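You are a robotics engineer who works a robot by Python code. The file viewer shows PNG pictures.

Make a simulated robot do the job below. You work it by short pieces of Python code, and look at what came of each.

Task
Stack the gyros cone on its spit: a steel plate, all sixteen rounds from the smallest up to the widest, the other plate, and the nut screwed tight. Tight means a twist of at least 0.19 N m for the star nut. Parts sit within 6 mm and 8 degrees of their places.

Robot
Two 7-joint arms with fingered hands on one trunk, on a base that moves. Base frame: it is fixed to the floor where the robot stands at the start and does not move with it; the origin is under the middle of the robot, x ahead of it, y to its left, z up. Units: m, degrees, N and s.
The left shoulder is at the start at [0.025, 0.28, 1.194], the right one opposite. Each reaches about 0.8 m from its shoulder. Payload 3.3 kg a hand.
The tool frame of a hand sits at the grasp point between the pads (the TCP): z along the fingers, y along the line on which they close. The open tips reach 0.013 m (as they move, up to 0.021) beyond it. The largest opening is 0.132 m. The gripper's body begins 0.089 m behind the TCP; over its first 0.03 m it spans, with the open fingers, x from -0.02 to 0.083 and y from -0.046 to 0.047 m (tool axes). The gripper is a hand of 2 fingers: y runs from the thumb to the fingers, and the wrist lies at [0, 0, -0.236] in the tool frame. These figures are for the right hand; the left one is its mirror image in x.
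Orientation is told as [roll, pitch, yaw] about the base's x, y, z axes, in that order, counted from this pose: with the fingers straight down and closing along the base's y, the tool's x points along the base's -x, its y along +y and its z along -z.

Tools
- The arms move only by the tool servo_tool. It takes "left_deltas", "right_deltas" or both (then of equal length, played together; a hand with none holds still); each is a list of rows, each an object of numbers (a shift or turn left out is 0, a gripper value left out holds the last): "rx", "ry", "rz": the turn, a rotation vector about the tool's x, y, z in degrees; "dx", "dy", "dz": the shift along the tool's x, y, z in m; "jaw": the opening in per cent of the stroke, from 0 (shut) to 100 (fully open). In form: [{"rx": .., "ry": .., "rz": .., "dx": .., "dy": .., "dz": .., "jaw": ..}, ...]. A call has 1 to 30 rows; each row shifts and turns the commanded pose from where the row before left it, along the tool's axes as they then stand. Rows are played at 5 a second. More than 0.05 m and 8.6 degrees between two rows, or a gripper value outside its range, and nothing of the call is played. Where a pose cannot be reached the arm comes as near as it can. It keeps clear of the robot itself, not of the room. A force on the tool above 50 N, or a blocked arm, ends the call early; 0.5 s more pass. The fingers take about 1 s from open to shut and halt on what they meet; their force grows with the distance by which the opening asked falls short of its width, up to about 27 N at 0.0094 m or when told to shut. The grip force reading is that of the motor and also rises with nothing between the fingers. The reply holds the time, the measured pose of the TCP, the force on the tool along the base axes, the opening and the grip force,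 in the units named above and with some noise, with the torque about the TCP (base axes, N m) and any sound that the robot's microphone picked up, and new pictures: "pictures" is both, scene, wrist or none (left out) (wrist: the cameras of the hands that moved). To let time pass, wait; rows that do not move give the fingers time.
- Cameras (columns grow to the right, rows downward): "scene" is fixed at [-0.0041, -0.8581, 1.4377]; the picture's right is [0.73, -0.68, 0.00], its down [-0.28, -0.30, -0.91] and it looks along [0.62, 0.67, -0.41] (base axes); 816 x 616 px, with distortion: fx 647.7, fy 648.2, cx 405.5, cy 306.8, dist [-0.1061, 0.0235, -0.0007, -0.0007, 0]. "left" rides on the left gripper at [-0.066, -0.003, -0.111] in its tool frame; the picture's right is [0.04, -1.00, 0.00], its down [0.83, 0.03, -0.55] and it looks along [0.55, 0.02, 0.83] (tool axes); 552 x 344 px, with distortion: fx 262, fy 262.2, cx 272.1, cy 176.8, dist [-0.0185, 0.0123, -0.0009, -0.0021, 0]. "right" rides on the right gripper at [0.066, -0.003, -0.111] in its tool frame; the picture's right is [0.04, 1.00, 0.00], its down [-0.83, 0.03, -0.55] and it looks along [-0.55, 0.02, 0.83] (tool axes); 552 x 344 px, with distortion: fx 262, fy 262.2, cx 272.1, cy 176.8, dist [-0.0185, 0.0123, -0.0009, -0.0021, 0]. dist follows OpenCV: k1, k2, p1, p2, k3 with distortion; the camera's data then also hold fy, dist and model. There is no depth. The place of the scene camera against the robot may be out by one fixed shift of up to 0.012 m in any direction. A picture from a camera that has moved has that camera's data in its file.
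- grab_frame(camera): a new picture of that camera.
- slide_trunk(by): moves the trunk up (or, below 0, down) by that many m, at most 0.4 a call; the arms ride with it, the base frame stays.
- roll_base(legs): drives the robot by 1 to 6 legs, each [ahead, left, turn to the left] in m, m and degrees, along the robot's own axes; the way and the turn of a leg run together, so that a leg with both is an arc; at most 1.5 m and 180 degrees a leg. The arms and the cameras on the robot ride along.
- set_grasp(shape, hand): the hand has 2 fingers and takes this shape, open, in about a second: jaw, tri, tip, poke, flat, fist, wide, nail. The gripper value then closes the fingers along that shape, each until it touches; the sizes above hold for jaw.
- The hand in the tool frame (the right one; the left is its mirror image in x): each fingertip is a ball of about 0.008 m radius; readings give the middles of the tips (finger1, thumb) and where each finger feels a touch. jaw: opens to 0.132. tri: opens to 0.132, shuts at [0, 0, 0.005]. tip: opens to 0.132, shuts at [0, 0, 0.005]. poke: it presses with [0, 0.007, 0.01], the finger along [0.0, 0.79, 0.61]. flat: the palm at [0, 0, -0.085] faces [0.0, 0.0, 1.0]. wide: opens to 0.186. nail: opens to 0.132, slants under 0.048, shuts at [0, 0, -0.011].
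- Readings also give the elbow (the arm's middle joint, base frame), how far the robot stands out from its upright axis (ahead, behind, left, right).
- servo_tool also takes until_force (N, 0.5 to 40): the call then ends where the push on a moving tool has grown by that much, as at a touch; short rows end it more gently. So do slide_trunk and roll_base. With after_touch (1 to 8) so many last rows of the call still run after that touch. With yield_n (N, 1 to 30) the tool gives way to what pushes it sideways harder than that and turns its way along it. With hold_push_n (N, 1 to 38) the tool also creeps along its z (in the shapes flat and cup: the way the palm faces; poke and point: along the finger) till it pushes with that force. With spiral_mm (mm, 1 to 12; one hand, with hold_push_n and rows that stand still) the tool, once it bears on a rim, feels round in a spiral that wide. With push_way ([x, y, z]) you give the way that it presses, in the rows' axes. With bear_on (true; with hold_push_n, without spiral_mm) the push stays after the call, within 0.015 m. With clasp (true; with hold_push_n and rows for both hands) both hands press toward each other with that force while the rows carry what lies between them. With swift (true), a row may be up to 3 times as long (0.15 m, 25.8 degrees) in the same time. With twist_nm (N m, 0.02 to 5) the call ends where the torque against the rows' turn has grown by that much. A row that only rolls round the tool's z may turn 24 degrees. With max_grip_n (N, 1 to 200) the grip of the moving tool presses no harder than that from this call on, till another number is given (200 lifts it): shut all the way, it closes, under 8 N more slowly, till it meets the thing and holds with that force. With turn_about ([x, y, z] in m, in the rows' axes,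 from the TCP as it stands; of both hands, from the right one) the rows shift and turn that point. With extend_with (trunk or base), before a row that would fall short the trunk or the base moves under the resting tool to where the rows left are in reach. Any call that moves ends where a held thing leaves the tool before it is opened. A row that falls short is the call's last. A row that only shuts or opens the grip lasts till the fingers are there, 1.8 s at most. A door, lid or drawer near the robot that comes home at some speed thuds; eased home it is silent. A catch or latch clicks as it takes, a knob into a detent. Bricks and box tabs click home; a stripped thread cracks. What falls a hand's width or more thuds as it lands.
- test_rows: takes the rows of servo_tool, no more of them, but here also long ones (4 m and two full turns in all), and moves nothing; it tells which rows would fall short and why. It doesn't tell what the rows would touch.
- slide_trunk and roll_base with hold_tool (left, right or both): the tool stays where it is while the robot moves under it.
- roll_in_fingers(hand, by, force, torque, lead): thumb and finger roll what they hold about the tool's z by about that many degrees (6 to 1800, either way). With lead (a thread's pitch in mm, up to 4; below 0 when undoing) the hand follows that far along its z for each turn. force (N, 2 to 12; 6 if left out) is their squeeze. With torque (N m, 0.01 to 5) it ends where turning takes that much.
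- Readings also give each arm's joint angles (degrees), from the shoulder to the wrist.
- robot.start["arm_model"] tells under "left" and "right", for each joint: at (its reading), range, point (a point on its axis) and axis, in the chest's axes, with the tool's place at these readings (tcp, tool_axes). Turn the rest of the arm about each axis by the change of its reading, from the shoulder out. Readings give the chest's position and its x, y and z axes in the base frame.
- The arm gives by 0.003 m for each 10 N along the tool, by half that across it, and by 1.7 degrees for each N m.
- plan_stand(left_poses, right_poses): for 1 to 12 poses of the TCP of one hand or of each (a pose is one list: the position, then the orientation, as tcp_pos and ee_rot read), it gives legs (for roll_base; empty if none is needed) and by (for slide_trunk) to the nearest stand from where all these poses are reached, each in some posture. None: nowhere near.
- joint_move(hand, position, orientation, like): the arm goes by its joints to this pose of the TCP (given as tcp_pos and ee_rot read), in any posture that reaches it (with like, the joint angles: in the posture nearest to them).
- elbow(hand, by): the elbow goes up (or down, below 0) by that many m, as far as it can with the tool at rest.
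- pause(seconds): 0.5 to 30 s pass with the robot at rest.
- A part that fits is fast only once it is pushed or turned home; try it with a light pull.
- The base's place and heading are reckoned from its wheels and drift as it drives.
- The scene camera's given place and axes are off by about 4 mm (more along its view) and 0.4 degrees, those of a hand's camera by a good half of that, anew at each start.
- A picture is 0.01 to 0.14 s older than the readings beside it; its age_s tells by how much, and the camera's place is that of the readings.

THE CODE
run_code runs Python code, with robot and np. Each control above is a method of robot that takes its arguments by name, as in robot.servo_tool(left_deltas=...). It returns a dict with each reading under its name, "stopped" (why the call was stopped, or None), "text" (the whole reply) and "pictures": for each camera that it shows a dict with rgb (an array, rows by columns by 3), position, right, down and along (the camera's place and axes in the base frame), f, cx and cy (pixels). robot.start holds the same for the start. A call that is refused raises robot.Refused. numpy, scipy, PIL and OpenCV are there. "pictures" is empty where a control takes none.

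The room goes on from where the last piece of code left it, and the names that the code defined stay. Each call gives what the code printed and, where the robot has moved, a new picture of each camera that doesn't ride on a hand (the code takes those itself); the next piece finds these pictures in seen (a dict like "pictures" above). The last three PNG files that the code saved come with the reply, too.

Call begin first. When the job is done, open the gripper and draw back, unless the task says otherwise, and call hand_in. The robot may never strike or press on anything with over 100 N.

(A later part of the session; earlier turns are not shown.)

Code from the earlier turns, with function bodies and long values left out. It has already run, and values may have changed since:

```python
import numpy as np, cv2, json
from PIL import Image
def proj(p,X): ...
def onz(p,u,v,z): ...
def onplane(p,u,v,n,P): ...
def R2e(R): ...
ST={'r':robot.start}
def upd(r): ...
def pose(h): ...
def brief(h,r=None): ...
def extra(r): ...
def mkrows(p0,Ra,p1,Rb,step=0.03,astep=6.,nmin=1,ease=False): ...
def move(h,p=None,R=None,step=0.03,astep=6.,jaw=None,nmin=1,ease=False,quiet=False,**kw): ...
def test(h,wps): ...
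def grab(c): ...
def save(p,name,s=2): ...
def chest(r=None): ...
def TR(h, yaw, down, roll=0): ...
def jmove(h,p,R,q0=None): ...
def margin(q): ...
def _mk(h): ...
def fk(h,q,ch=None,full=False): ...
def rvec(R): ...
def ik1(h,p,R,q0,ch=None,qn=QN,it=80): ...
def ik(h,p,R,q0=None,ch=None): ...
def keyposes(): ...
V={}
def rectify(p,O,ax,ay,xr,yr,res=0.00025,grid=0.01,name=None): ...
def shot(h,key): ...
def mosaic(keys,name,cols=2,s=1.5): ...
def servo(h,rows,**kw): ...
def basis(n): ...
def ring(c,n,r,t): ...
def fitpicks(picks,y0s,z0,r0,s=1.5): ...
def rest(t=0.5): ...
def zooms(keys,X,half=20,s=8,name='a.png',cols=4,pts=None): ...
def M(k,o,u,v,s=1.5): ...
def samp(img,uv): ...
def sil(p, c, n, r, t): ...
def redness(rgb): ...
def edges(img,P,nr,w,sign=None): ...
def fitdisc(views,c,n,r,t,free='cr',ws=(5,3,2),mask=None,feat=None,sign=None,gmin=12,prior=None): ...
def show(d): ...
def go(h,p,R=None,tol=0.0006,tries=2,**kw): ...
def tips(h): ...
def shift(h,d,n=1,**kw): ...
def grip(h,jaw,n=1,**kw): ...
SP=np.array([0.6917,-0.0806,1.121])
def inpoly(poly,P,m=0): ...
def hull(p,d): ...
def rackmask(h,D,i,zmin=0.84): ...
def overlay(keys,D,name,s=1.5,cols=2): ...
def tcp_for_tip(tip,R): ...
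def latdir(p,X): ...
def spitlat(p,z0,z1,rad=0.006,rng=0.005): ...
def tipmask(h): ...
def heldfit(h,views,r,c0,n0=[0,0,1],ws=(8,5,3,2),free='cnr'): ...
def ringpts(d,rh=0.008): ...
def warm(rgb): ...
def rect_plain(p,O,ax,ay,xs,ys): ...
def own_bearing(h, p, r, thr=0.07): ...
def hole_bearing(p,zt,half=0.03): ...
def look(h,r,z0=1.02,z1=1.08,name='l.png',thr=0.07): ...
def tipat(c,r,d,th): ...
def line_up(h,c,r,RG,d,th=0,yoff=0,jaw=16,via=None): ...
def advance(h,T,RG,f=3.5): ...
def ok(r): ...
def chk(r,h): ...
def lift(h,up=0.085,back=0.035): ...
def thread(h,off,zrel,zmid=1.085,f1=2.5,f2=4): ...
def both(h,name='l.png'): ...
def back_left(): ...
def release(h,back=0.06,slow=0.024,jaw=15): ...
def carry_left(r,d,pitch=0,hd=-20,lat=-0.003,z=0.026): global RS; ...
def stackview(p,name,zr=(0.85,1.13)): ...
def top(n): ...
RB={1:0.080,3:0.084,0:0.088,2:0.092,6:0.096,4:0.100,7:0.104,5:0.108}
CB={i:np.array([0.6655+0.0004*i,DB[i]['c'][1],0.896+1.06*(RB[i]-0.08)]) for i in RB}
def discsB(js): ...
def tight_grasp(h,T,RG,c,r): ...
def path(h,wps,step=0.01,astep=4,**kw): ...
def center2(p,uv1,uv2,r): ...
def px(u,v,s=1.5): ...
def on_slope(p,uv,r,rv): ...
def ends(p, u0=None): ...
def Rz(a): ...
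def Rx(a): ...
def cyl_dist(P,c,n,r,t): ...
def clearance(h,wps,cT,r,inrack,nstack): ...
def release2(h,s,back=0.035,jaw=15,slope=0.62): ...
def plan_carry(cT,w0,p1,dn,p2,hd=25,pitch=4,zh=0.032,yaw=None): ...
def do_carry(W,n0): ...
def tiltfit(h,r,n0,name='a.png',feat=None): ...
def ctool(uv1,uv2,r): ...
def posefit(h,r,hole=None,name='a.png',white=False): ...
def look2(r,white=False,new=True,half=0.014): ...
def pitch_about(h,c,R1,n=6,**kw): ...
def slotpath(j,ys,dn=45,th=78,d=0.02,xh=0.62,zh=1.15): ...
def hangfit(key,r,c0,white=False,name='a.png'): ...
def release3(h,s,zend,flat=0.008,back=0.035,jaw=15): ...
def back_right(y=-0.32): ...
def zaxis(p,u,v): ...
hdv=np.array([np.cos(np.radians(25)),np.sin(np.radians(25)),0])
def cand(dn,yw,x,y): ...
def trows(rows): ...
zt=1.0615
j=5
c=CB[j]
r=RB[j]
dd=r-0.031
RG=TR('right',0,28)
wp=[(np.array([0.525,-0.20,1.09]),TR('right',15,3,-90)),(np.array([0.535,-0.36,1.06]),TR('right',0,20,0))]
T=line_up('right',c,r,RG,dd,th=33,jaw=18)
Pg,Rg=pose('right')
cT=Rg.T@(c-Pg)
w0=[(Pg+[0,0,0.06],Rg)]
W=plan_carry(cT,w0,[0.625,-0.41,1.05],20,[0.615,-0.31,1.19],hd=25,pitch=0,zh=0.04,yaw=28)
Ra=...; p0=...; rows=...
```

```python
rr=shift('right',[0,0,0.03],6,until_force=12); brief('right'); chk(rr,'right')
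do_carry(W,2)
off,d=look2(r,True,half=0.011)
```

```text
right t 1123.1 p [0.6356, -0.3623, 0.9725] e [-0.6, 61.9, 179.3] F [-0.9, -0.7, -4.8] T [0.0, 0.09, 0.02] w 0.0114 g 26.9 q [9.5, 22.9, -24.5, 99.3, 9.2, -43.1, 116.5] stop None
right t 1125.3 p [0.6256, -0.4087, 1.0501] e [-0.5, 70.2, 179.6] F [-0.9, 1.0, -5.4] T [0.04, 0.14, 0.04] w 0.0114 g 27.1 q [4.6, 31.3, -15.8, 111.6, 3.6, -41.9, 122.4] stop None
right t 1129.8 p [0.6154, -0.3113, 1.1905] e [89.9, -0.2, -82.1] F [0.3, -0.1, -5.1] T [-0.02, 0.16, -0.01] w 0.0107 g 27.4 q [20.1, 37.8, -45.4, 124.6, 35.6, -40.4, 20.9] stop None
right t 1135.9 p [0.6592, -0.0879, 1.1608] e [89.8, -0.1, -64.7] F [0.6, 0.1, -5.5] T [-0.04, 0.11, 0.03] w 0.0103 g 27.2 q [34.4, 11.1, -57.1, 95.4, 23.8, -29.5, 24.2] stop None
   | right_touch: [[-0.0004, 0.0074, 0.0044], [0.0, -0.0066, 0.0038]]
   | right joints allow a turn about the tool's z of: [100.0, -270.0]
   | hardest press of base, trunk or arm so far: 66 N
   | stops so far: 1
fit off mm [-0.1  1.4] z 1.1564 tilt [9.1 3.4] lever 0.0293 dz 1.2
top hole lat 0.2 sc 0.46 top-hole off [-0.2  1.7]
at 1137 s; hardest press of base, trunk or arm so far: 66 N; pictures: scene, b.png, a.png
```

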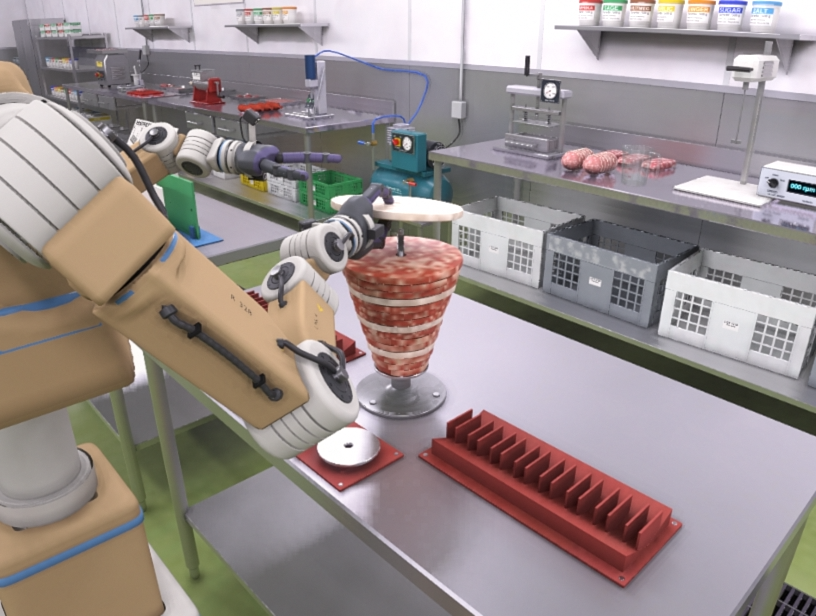

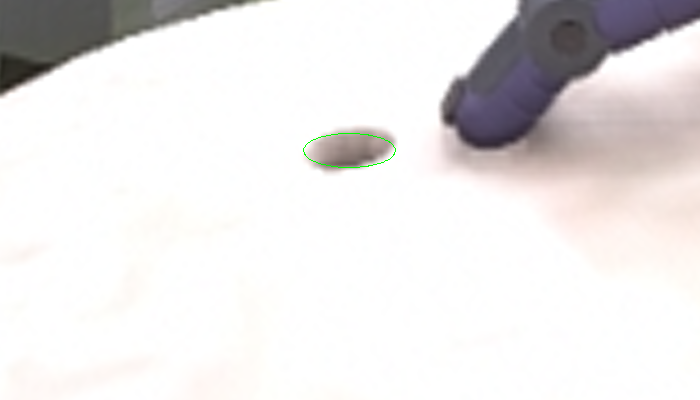

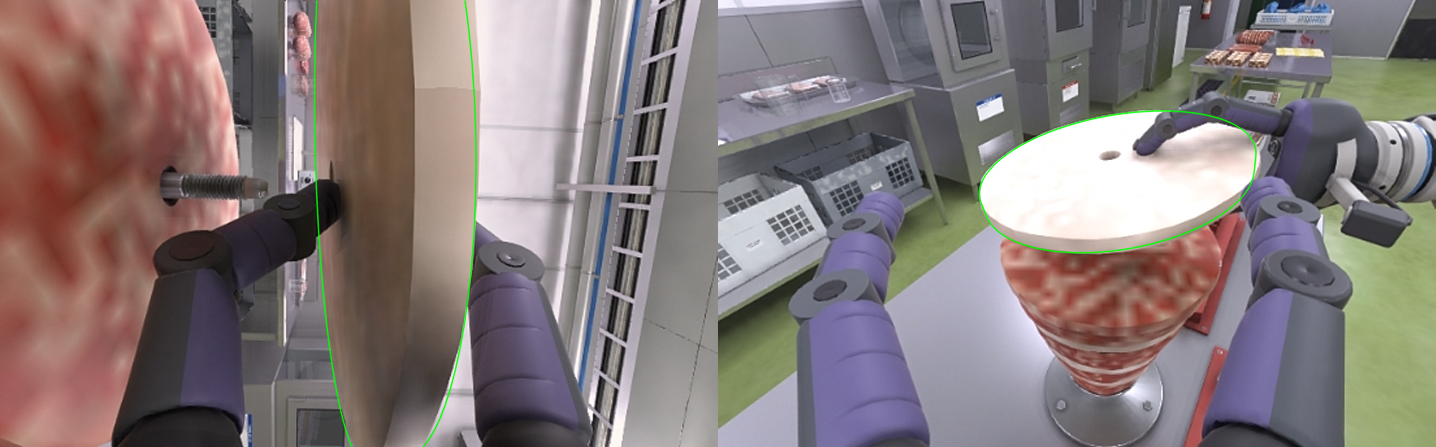

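```python
def zoomH():
    v=V['H1']; im=cv2.resize(v['rgb'][90:200,170:330],None,fx=6,fy=6,interpolation=cv2.INTER_CUBIC).copy()
    im=np.clip((im/255.)**0.7*255,0,255).astype(np.uint8); l=latdir(v,SP)
    for o,col in ((0.006,(0,255,0)),(-0.006,(0,255,0)),(0.0092,(255,255,0)),(-0.0092,(255,255,0))):
        uv=proj(v,np.array([SP*[1,1,0]+l*(o-0.0003)+[0,0,z] for z in np.arange(1.08,1.17,0.002)]))
        for u in uv: cv2.circle(im,(int((u[0]-170+.5)*6),int((u[1]-90+.5)*6)),1,col,-1)
    Image.fromarray(im).save('c.png')
def latH(u6,v6):
    v=V['H1']; l=latdir(v,SP); X=onplane(v,u6/6+170-.5,v6/6+90-.5,np.cross(l,[0,0,1]),SP); return (X-SP)@l+0.0003,X[2]
zoomH()
```

```text
at 1137 s; hardest press of base, trunk or arm so far: 66 N; pictures: c.png
```

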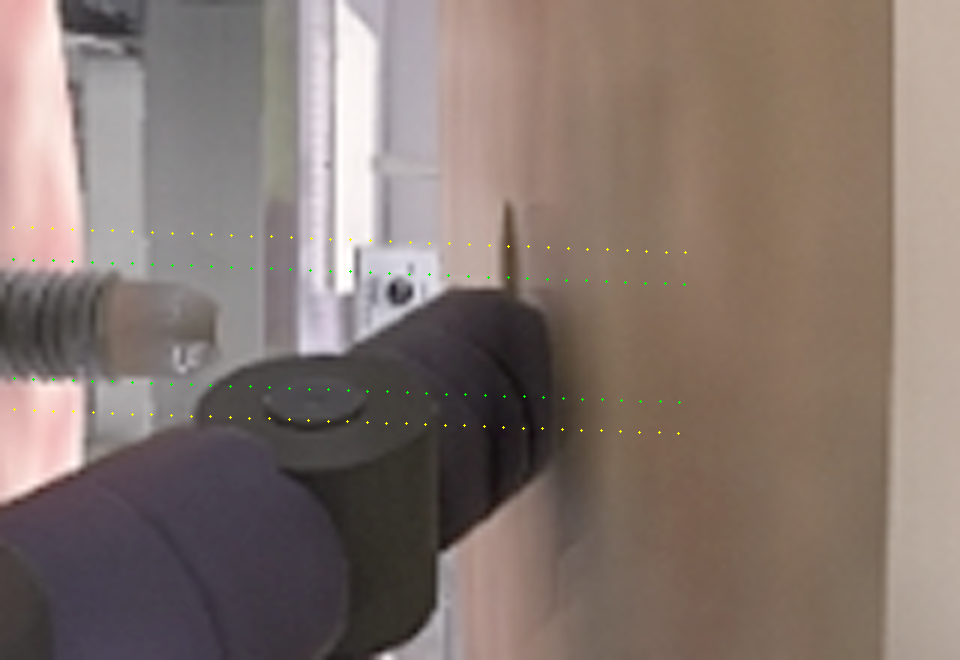

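```python
def offH(u6,v6,d,c2):
    l1=latdir(V['H1'],SP); l2=latdir(V['H2'],SP); e,z=latH(u6,v6); h=d['n']*0.0069
    b1=e-0.0092+h[:2]@l1[:2]; b2=c2+0.0004-h[:2]@l2[:2]
    o=np.linalg.solve(np.array([l1[:2],l2[:2]]),[b1,b2]); print('mid-hole off',(o*1e3).round(1),'bottom z %.4f'%z); return np.r_[o,0]
zt=1.0765
o=offH(510,198,d,0.0002)
p,R=pose('right'); c0=np.r_[SP[:2]+o[:2],d['c'][2]-0.001]; R1=TR('right',25,4,-90); Q=R1@R.T
c1=np.r_[SP[:2],1.141]
go('right',c1+Q@(p-c0),R1,step=0.004,astep=2,tol=0.001,tries=1)
off,d=look2(r,True,half=0.011); zoomH()
```

```text
mid-hole off [-3.2  5.3] bottom z 1.1500
right t 1138.9 p [0.6632, -0.094, 1.1464] e [85.9, 0.2, -65.1] F [0.5, -0.6, -4.8] T [-0.03, 0.12, 0.02] w 0.0102 g 26.8 q [34.7, 11.7, -55.9, 95.5, 20.4, -33.2, 26.2] stop None
fit off mm [ 3.2 -4.2] z 1.1402 tilt [12.9  4.7] lever 0.0293 dz 1.5
top hole lat 1.0 sc 0.38 top-hole off [ 3.5 -3.9]
at 1139 s; hardest press of base, trunk or arm so far: 66 N; pictures: scene, b.png, a.png, c.png
```

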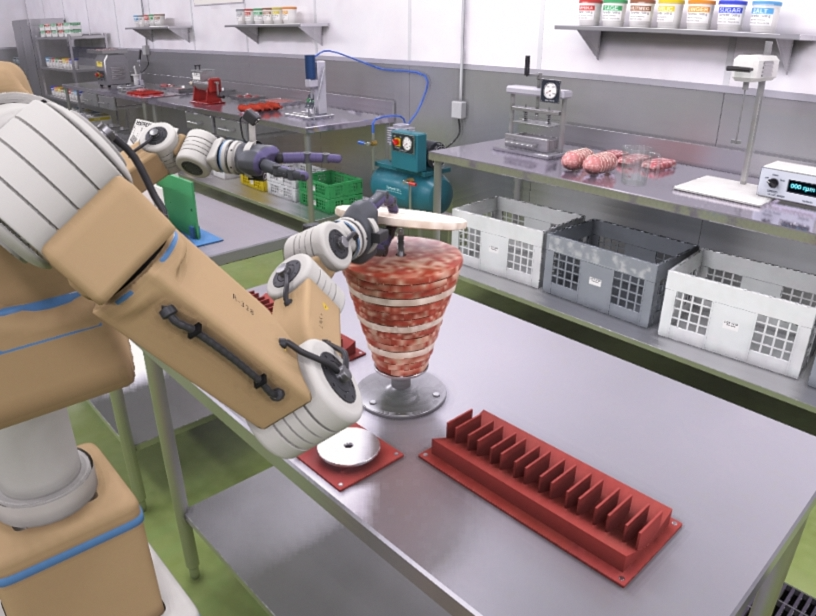

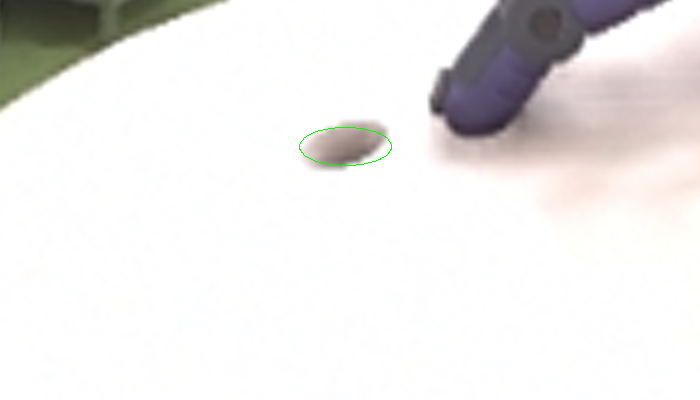

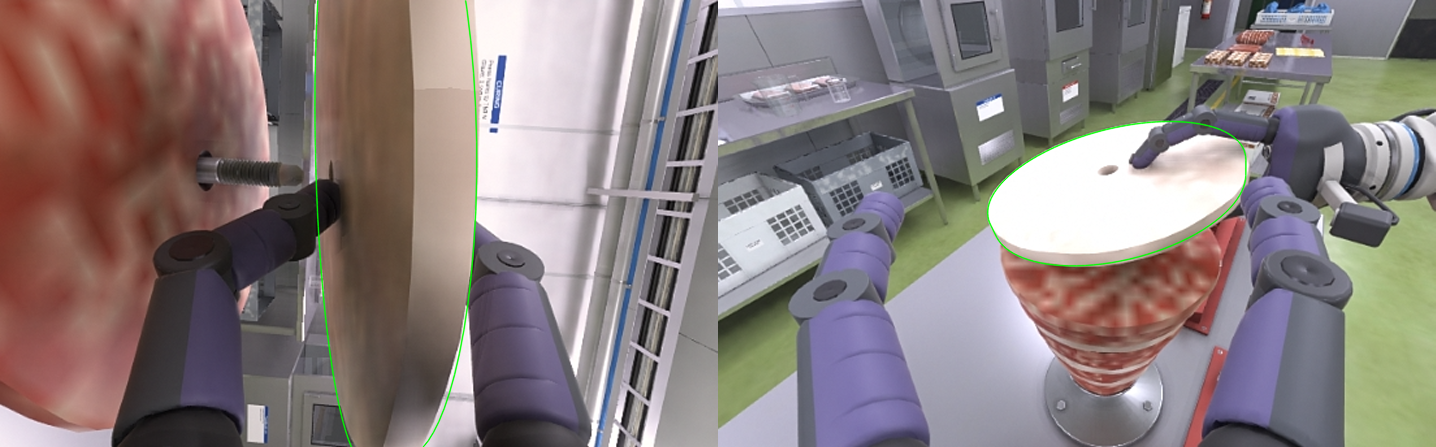

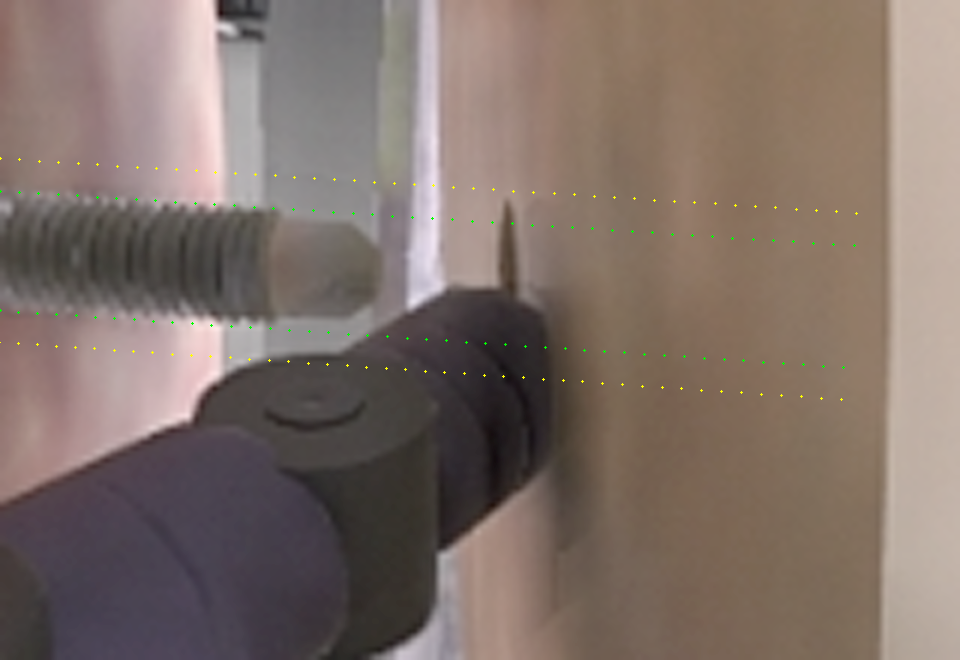

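```python
o=offH(508,197,d,0.0010)
p,R=pose('right'); c0=np.r_[SP[:2]+o[:2]*0.7,d['c'][2]-0.001]; cT=R.T@(c0-p); print(cT)
def wpt(al,H):
    R1=TR('right',25,al,-90); v=R1@cT; return (np.r_[SP[:2]-v[:2],zt+H],R1)
rr=path('right',[wpt(4,0.064),wpt(6,0.056),wpt(9,0.052)],step=0.002,astep=1,until_force=3.5); brief('right'); extra(rr)
print(pose('right')[0][2]-zt); both('right')
```

```text
mid-hole off [-0.2 -0. ] bottom z 1.1334
[ 0.0003 -0.0048  0.0319]
right t 1142.1 p [0.6637, -0.0959, 1.1288] e [81.1, -0.1, -64.8] F [-0.2, 1.1, -3.8] T [-0.06, 0.13, -0.01] w 0.0101 g 27.0 q [35.9, 12.3, -55.9, 95.3, 16.4, -37.8, 29.1] stop None
   | right_touch: [[-0.0001, 0.0053, 0.0041], [0.0006, -0.0073, 0.0055]]
   | right joints allow a turn about the tool's z of: [90.0, -290.0]
   | hardest press of base, trunk or arm so far: 66 N
   | stops so far: 1
0.05230000000000001
at 1143 s; hardest press of base, trunk or arm so far: 66 N; pictures: scene, l.png
```

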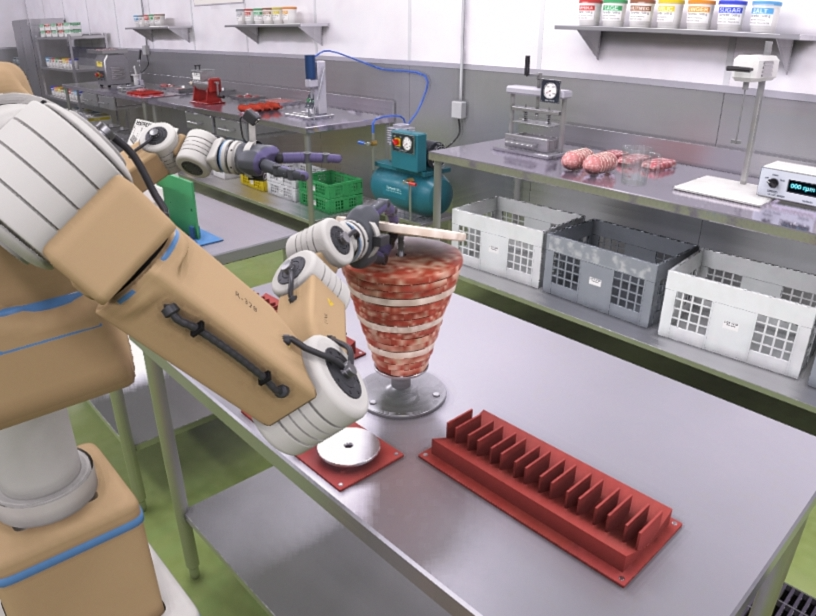

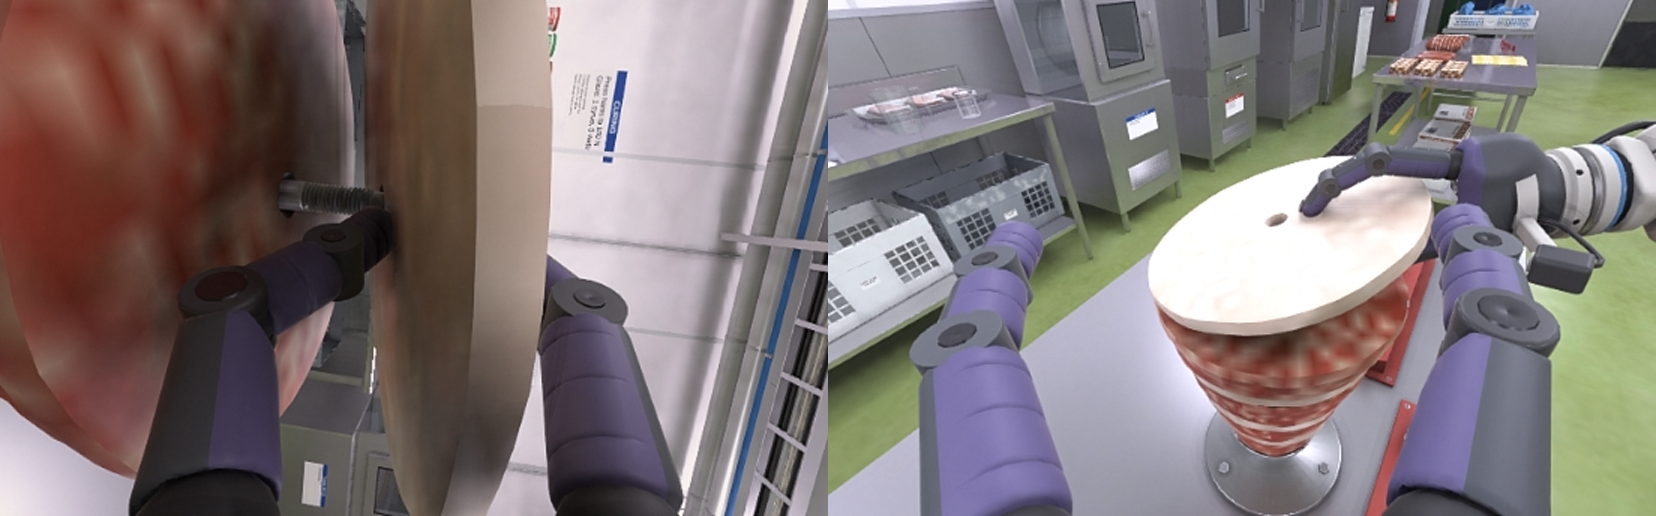

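```python
def wpt2(al,H,back=0):
    p,R=wpt(al,H); return (p-hdv*back,R)
rr=path('right',[wpt2(12,0.048,0.0003),wpt2(15,0.044,0.001),wpt2(17,0.042,0.0015)],step=0.0015,astep=0.8,until_force=5); brief('right'); extra(rr)
print(pose('right')[0][2]-zt); both('right')
```

```text
right t 1145.1 p [0.6633, -0.0905, 1.12] e [73.1, 0.0, -64.8] F [0.0, -0.3, -3.7] T [0.01, 0.04, -0.01] w 0.0102 g 27.1 q [37.9, 10.8, -51.9, 95.8, 5.8, -47.8, 34.0] stop None
   | right_touch: [[0.0001, 0.0049, 0.003], [0.0002, -0.0087, 0.0035]]
   | right joints allow a turn about the tool's z of: [60.0, -310.0]
   | hardest press of base, trunk or arm so far: 66 N
   | stops so far: 1
0.043500000000000094
at 1146 s; hardest press of base, trunk or arm so far: 66 N; pictures: scene, l.png
```

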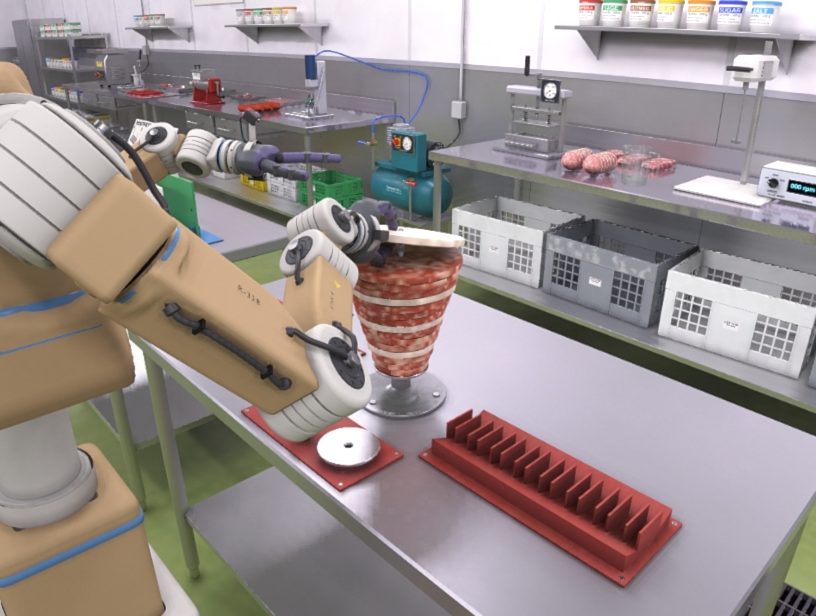

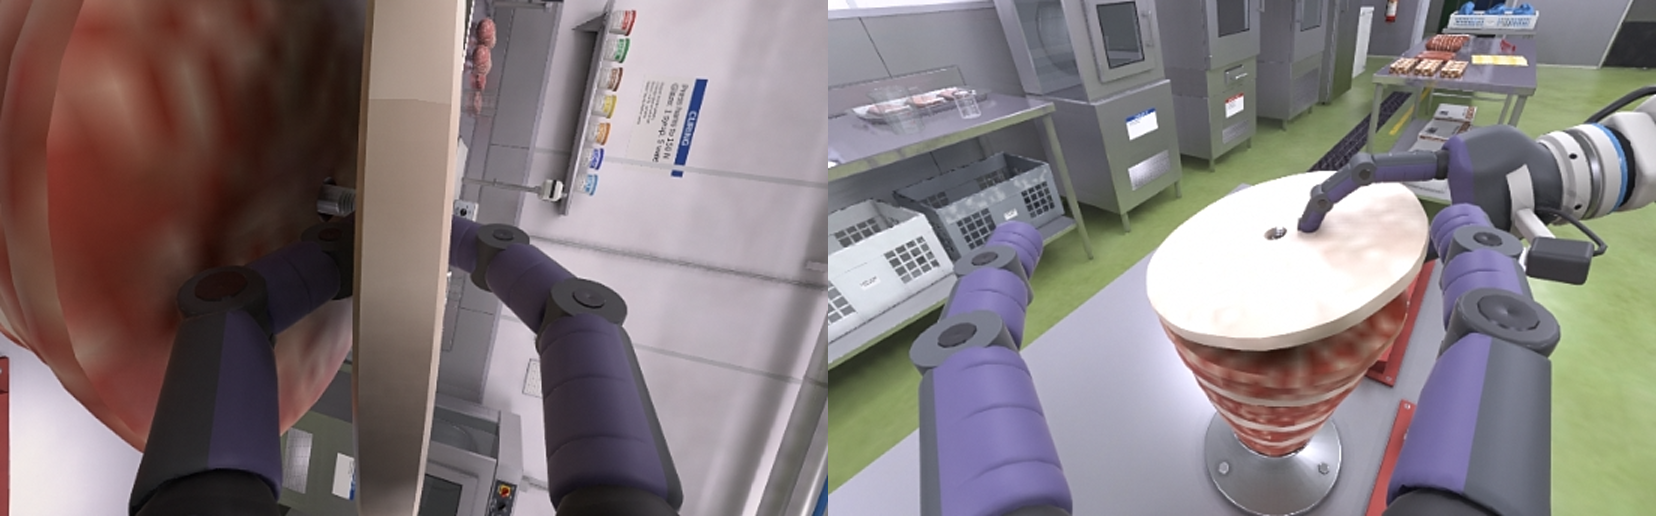

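```python
k=release3('right',0.076,zt+0.023,flat=0.022); both('right')
```

```text
rel [None, [0.0005, -0.0131, 0.0047]] [-0.6, -0.3, -4.8]
right t 1155.2 p [0.5808, -0.1308, 1.1] e [72.9, -0.1, -64.8] F [0.3, 0.5, 0.7] T [-0.02, 0.02, -0.04] w 0.0204 g 0.0 q [26.5, 21.7, -58.3, 116.0, 21.6, -51.4, 24.3] stop None
   | right joints allow a turn about the tool's z of: [140.0, -270.0]
   | hardest press of base, trunk or arm so far: 66 N
   | stops so far: 1
   | right joints allow a turn about the tool's z of: [180.0, -230.0]
   | hardest press of base, trunk or arm so far: 66 N
   | stops so far: 1
at 1157 s; hardest press of base, trunk or arm so far: 66 N; pictures: scene, l.png
```

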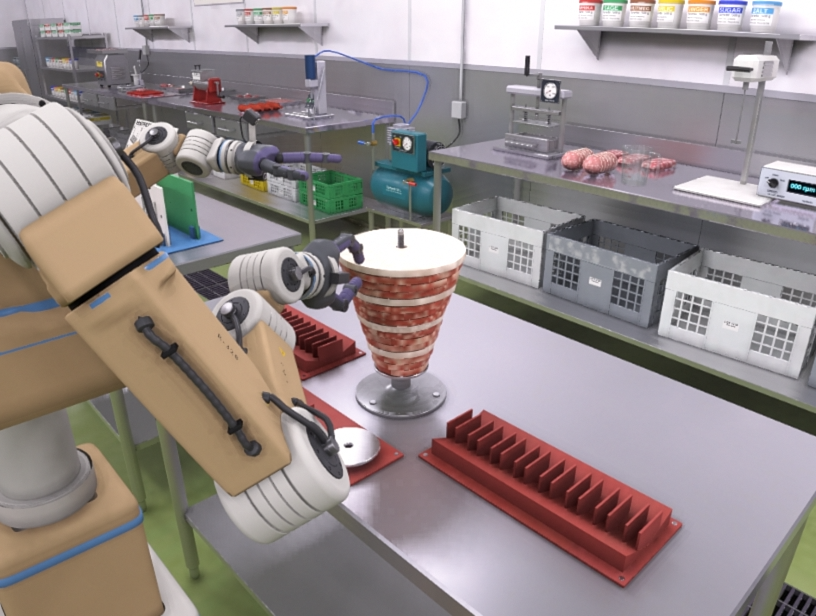

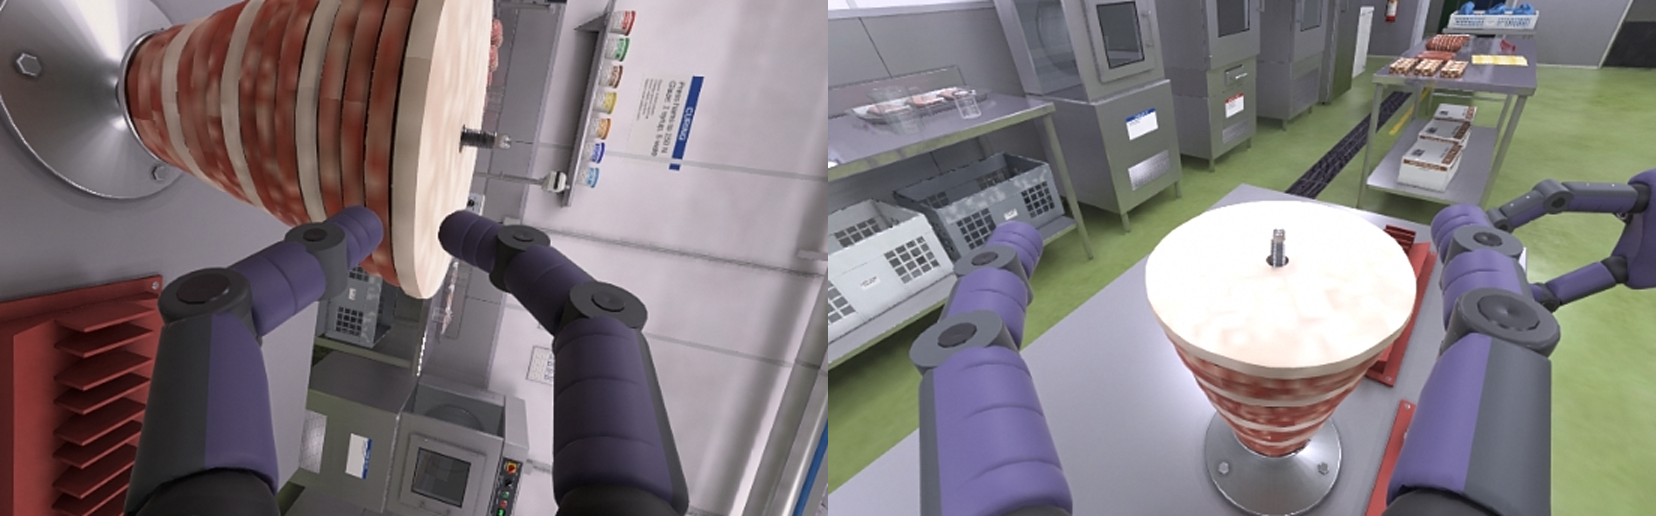

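```python
print('stack top',zaxis(V['H2'],(1277-828)/1.5,261/1.5),zaxis(V['H1'],465/1.5,140/1.5))
t=robot.start['text']; print([l for l in t.split('\n') if 'stands' in l or 'trunk' in l])
for yaw in (0,90,180,-90):
    P=[[SP[0],SP[1],1.10,0,0,yaw],[SP[0],SP[1],1.16,0,0,yaw]]
    for h in ('right','left'):
        try: o=robot.plan_stand(**{h+'_poses':P}); print(h,yaw,o.get('legs'),o.get('by'),o['text'][:300].replace('\n',' | '))
        except Exception as e: print(h,yaw,'ERR',e)
```

```text
stack top [ 0.6913 -0.0808  1.0909] [ 0.692  -0.0824  1.0896]
['trunk travel left (down, up): [-0.476, 0.285]', 'stands out: [0.404, 0.28, 0.339, 0.401]']
right 0 [[0.075, 0.0, 0.0], [0.0, 0.0, 30.0]] 0.0 legs: [[0.075, 0.0, 0.0], [0.0, 0.0, 30.0]] | by: 0.0
left 0 [[0.15, -0.225, 0.0]] 0.0 legs: [[0.15, -0.225, 0.0]] | by: 0.0
right 90 [[0.075, 0.0, 0.0], [0.0, 0.0, 30.0]] 0.0 legs: [[0.075, 0.0, 0.0], [0.0, 0.0, 30.0]] | by: 0.0
left 90 [[0.15, -0.225, 0.0]] 0.0 legs: [[0.15, -0.225, 0.0]] | by: 0.0
right 180 [[0.075, 0.0, 0.0], [0.0, 0.0, 30.0]] 0.0 legs: [[0.075, 0.0, 0.0], [0.0, 0.0, 30.0]] | by: 0.0
left 180 [[0.15, -0.225, 0.0]] 0.0 legs: [[0.15, -0.225, 0.0]] | by: 0.0
right -90 [[0.075, 0.0, 0.0], [0.0, 0.0, 30.0]] 0.0 legs: [[0.075, 0.0, 0.0], [0.0, 0.0, 30.0]] | by: 0.0
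left -90 [[0.15, -0.225, 0.0]] 0.0 legs: [[0.15, -0.225, 0.0]] | by: 0.0
at 1157 s; hardest press of base, trunk or arm so far: 66 N; pictures: scene
```

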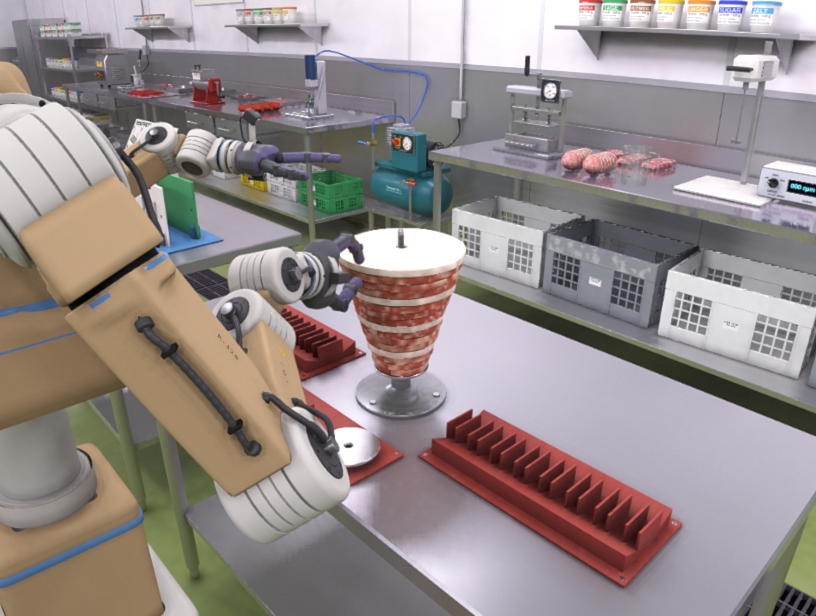

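```python
wp=[(np.array([0.52,-0.22,1.09]),TR('right',15,15,-90)),(np.array([0.50,-0.36,1.02]),TR('right',0,35,0)),(np.array([0.44,-0.45,0.93]),TR('right',0,62,0)),(np.array([0.37,-0.50,0.90]),TR('right',-60,88,0))]
q=np.array(ST['r']['right_joint angles'])
for p,R in wp:
    q,e1,e2=ik1('right',p,R,q,it=40,qn=q); print(p,q,e1,e2)
p0,Ra=pose('right'); rows=[]
for pp,RR in wp: rows+=mkrows(p0,Ra,pp,RR,0.045,8.4); p0,Ra=pp,RR
print(len(rows)); trows(rows[:30])
```

```text
[ 0.52 -0.22  1.09] [  1.7  22.7 -48.4 131.3  40.8 -44.1  -3.3] 0.0 0.0
[ 0.5  -0.36  1.02] [  0.1  42.7 -40.8 133.6  35.4 -65.2 112.3] 0.0 0.0
[ 0.44 -0.45  0.93] [  36.8   71.   -63.8  122.5  -48.7  -43.4 -151.7] 0.0 0.0
[ 0.37 -0.5   0.9 ] [ 52.4  67.1 -73.8 107.5 -75.7 -20.9 -84. ] 0.0 0.0
26
    right hand would fall short: row 16, 17, 18, 19, 20, 21, 22, 23, 24, 25, 26 (row 16: joint 5, 7 at its end (1 is at the shoulder); short by 0.008 m and 2.0 degrees; another posture of the arm reaches the last pose; with extend_with the robot looks for a place from which the rows are in reach)
at 1157 s; hardest press of base, trunk or arm so far: 66 N; pictures: scene
```

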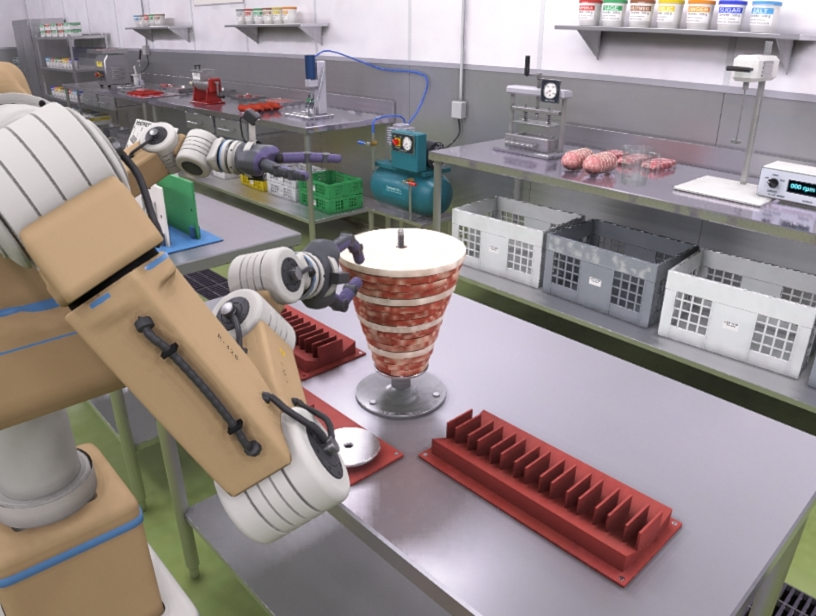

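```python
def show(h,wp,q=None):
    q=np.array(ST['r'][h+'_joint angles']) if q is None else q
    for p,R in wp:
        q,e1,e2=ik1(h,np.array(p,float),R,q,it=40,qn=q); print(np.round(p,3),q,e1,e2,'elbow',fk(h,q,None,True)[2][3].round(2))
    p0,Ra=pose(h); rows=[]
    for pp,RR in wp: rows+=mkrows(p0,Ra,np.array(pp,float),RR,0.045,8.4); p0,Ra=np.array(pp,float),RR
    t=robot.test_rows(**{h+'_deltas':rows[:30]})['text']; print(len(rows),t.split('\n')[0]); return 'every row' in t
wp=[(np.array([0.53,-0.22,1.08]),TR('right',20,20,-90)),(np.array([0.52,-0.36,0.98]),TR('right',10,40,-90)),(np.array([0.45,-0.45,0.90]),TR('right',0,62,-90)),(np.array([0.37,-0.50,0.88]),TR('right',0,80,-90))]
show('right',wp)
```

```text
[ 0.53 -0.22  1.08] [ 14.6  36.2 -55.7 130.1  30.  -51.8  20.8] 0.0 0.0 elbow [ 0.18 -0.51  1.1 ]
[ 0.52 -0.36  0.98] [ 28.5  62.1 -63.7 123.2  -6.1 -51.5  76.9] 0.0 0.0 elbow [ 0.19 -0.6   1.2 ]
[ 0.45 -0.45  0.9 ] [ 39.3  68.5 -72.6 115.9 -38.4 -42.8 111.4] 0.0 0.0 elbow [ 0.19 -0.62  1.24]
[ 0.37 -0.5   0.88] [ 45.   73.7 -77.  112.5 -55.5 -27.2 118.5] 0.0 0.0 elbow [ 0.18 -0.63  1.27]
13 every row is in reach
at 1157 s; hardest press of base, trunk or arm so far: 66 N; pictures: scene
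```

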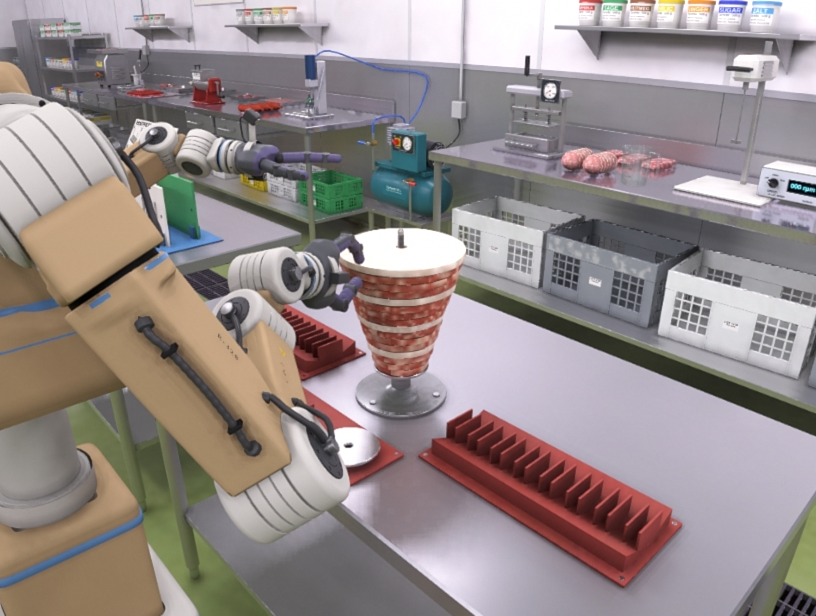

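```python
wp[2][0][2]=0.92; wp[3][0][2]=0.90
chk(path('right',wp,step=0.025,astep=5),'right'); brief('right')
grip('right',100,4); rest(); shot('right','B1'); print(ST['r']['stands out'])
Image.fromarray(cv2.resize(V['B1']['rgb'],None,fx=2,fy=2,interpolation=cv2.INTER_CUBIC)).save('a.png')
```

```text
right t 1162.6 p [0.3662, -0.4989, 0.8981] e [9.8, 0.6, -90.3] F [0.2, 0.9, -0.6] T [-0.01, 0.02, -0.01] w 0.0205 g 0.1 q [28.0, 73.4, -51.6, 116.3, -66.4, -28.0, 120.6] stop None
right t 1164.4 p [0.3664, -0.499, 0.8982] e [9.8, 0.6, -90.3] F [0.3, 0.1, -0.1] T [0.0, 0.04, 0.01] w 0.1303 g 0.2 q [28.0, 73.4, -51.6, 116.3, -66.4, -28.0, 120.6] stop None
   | left_mean force: [-0.02, -0.02, 0.06]
   | right_mean force: [-0.01, -0.13, 0.27]
   | right joints allow a turn about the tool's z of: [50.0, -290.0]
   | hardest press of base, trunk or arm so far: 66 N
   | stops so far: 1
[0.632, 0.302, 0.461, 0.624]
at 1165 s; hardest press of base, trunk or arm so far: 66 N; pictures: scene, a.png
```

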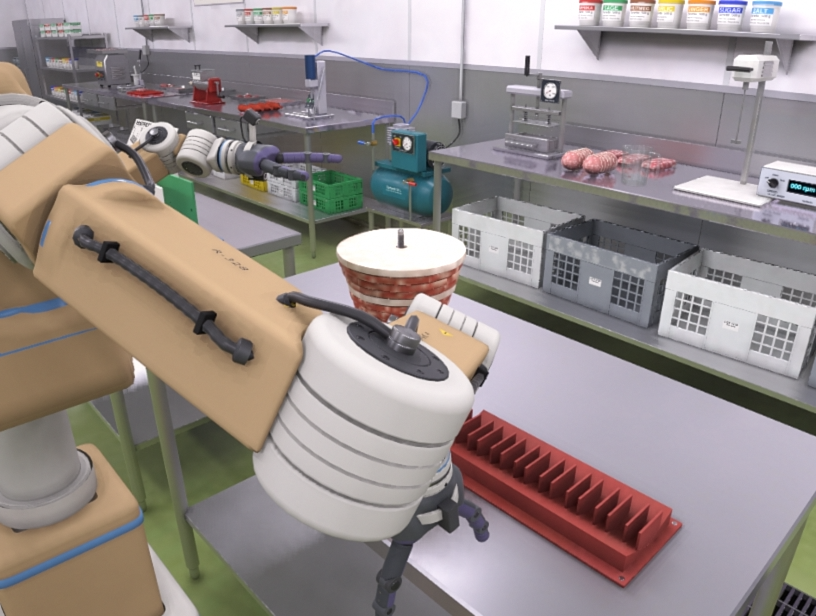

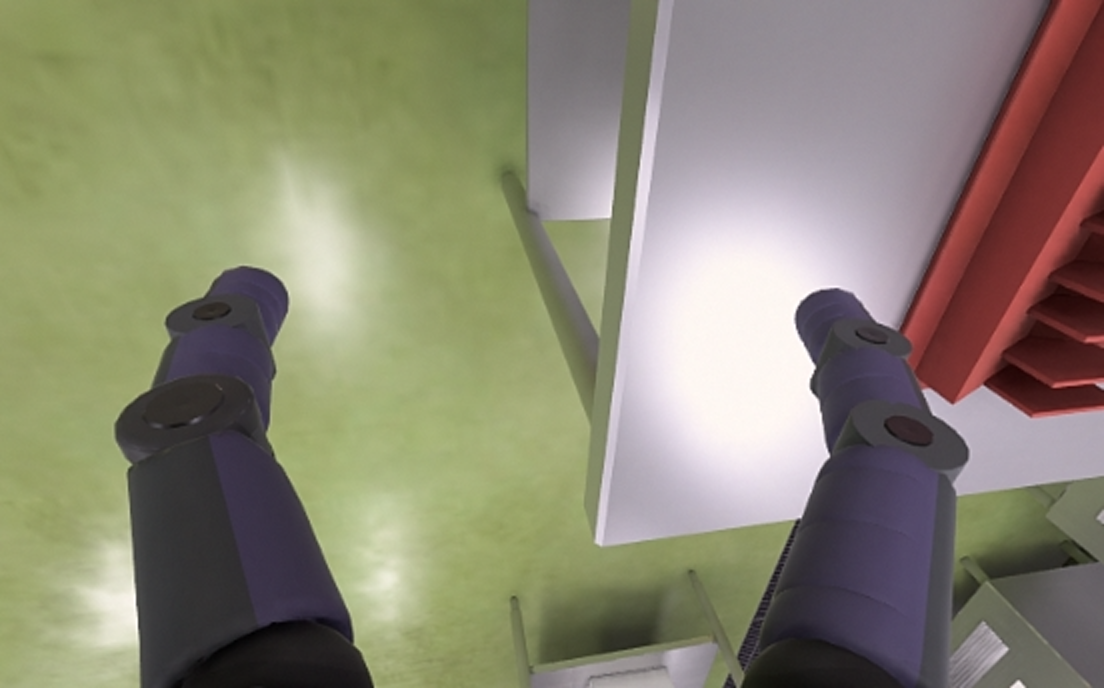

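```python
v=V['B1']; foot=onz(v,510/2,178/2,0); print('foot',foot.round(3))
cs=onplane(v,533/2,213/2,np.array([0,1.,0]),foot); print('shelf corner',cs.round(3))
print('edge',onz(v,655/2,100/2,0.803).round(3),onz(v,598/2,543/2,0.803).round(3))
for z in (0.15,0.2,0.25,0.3): print(z,onz(v,528/2,20/2,z).round(3),onz(v,527/2,200/2,z).round(3))
shift('right',[-0.02,0.0,0.02],2)
rows=[dict(rz=-15) for i in range(12)]
if trows(rows):
    chk(servo('right',rows),'right'); brief('right'); rest(); shot('right','B2')
    Image.fromarray(cv2.resize(V['B2']['rgb'],None,fx=2,fy=2,interpolation=cv2.INTER_CUBIC)).save('a.png')
```

```text
foot [ 0.463 -0.699  0.   ]
shelf corner [ 0.475 -0.699  0.207]
edge [ 0.424 -0.46   0.803] [ 0.425 -0.718  0.803]
0.15 [ 0.472 -0.442  0.15 ] [ 0.474 -0.696  0.15 ]
0.2 [ 0.464 -0.442  0.2  ] [ 0.466 -0.68   0.2  ]
0.25 [ 0.457 -0.441  0.25 ] [ 0.459 -0.665  0.25 ]
0.3 [ 0.45  -0.441  0.3  ] [ 0.451 -0.65   0.3  ]
    every row is in reach
right t 1168.5 p [0.3478, -0.4989, 0.9189] e [-9.7, -0.1, 90.0] F [0.5, -0.6, 0.0] T [0.0, -0.04, -0.04] w 0.1303 g 0.0 q [29.6, 78.2, -53.4, 123.9, -67.4, -27.4, -54.2] stop None
at 1169 s; hardest press of base, trunk or arm so far: 66 N; pictures: scene, a.png
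```

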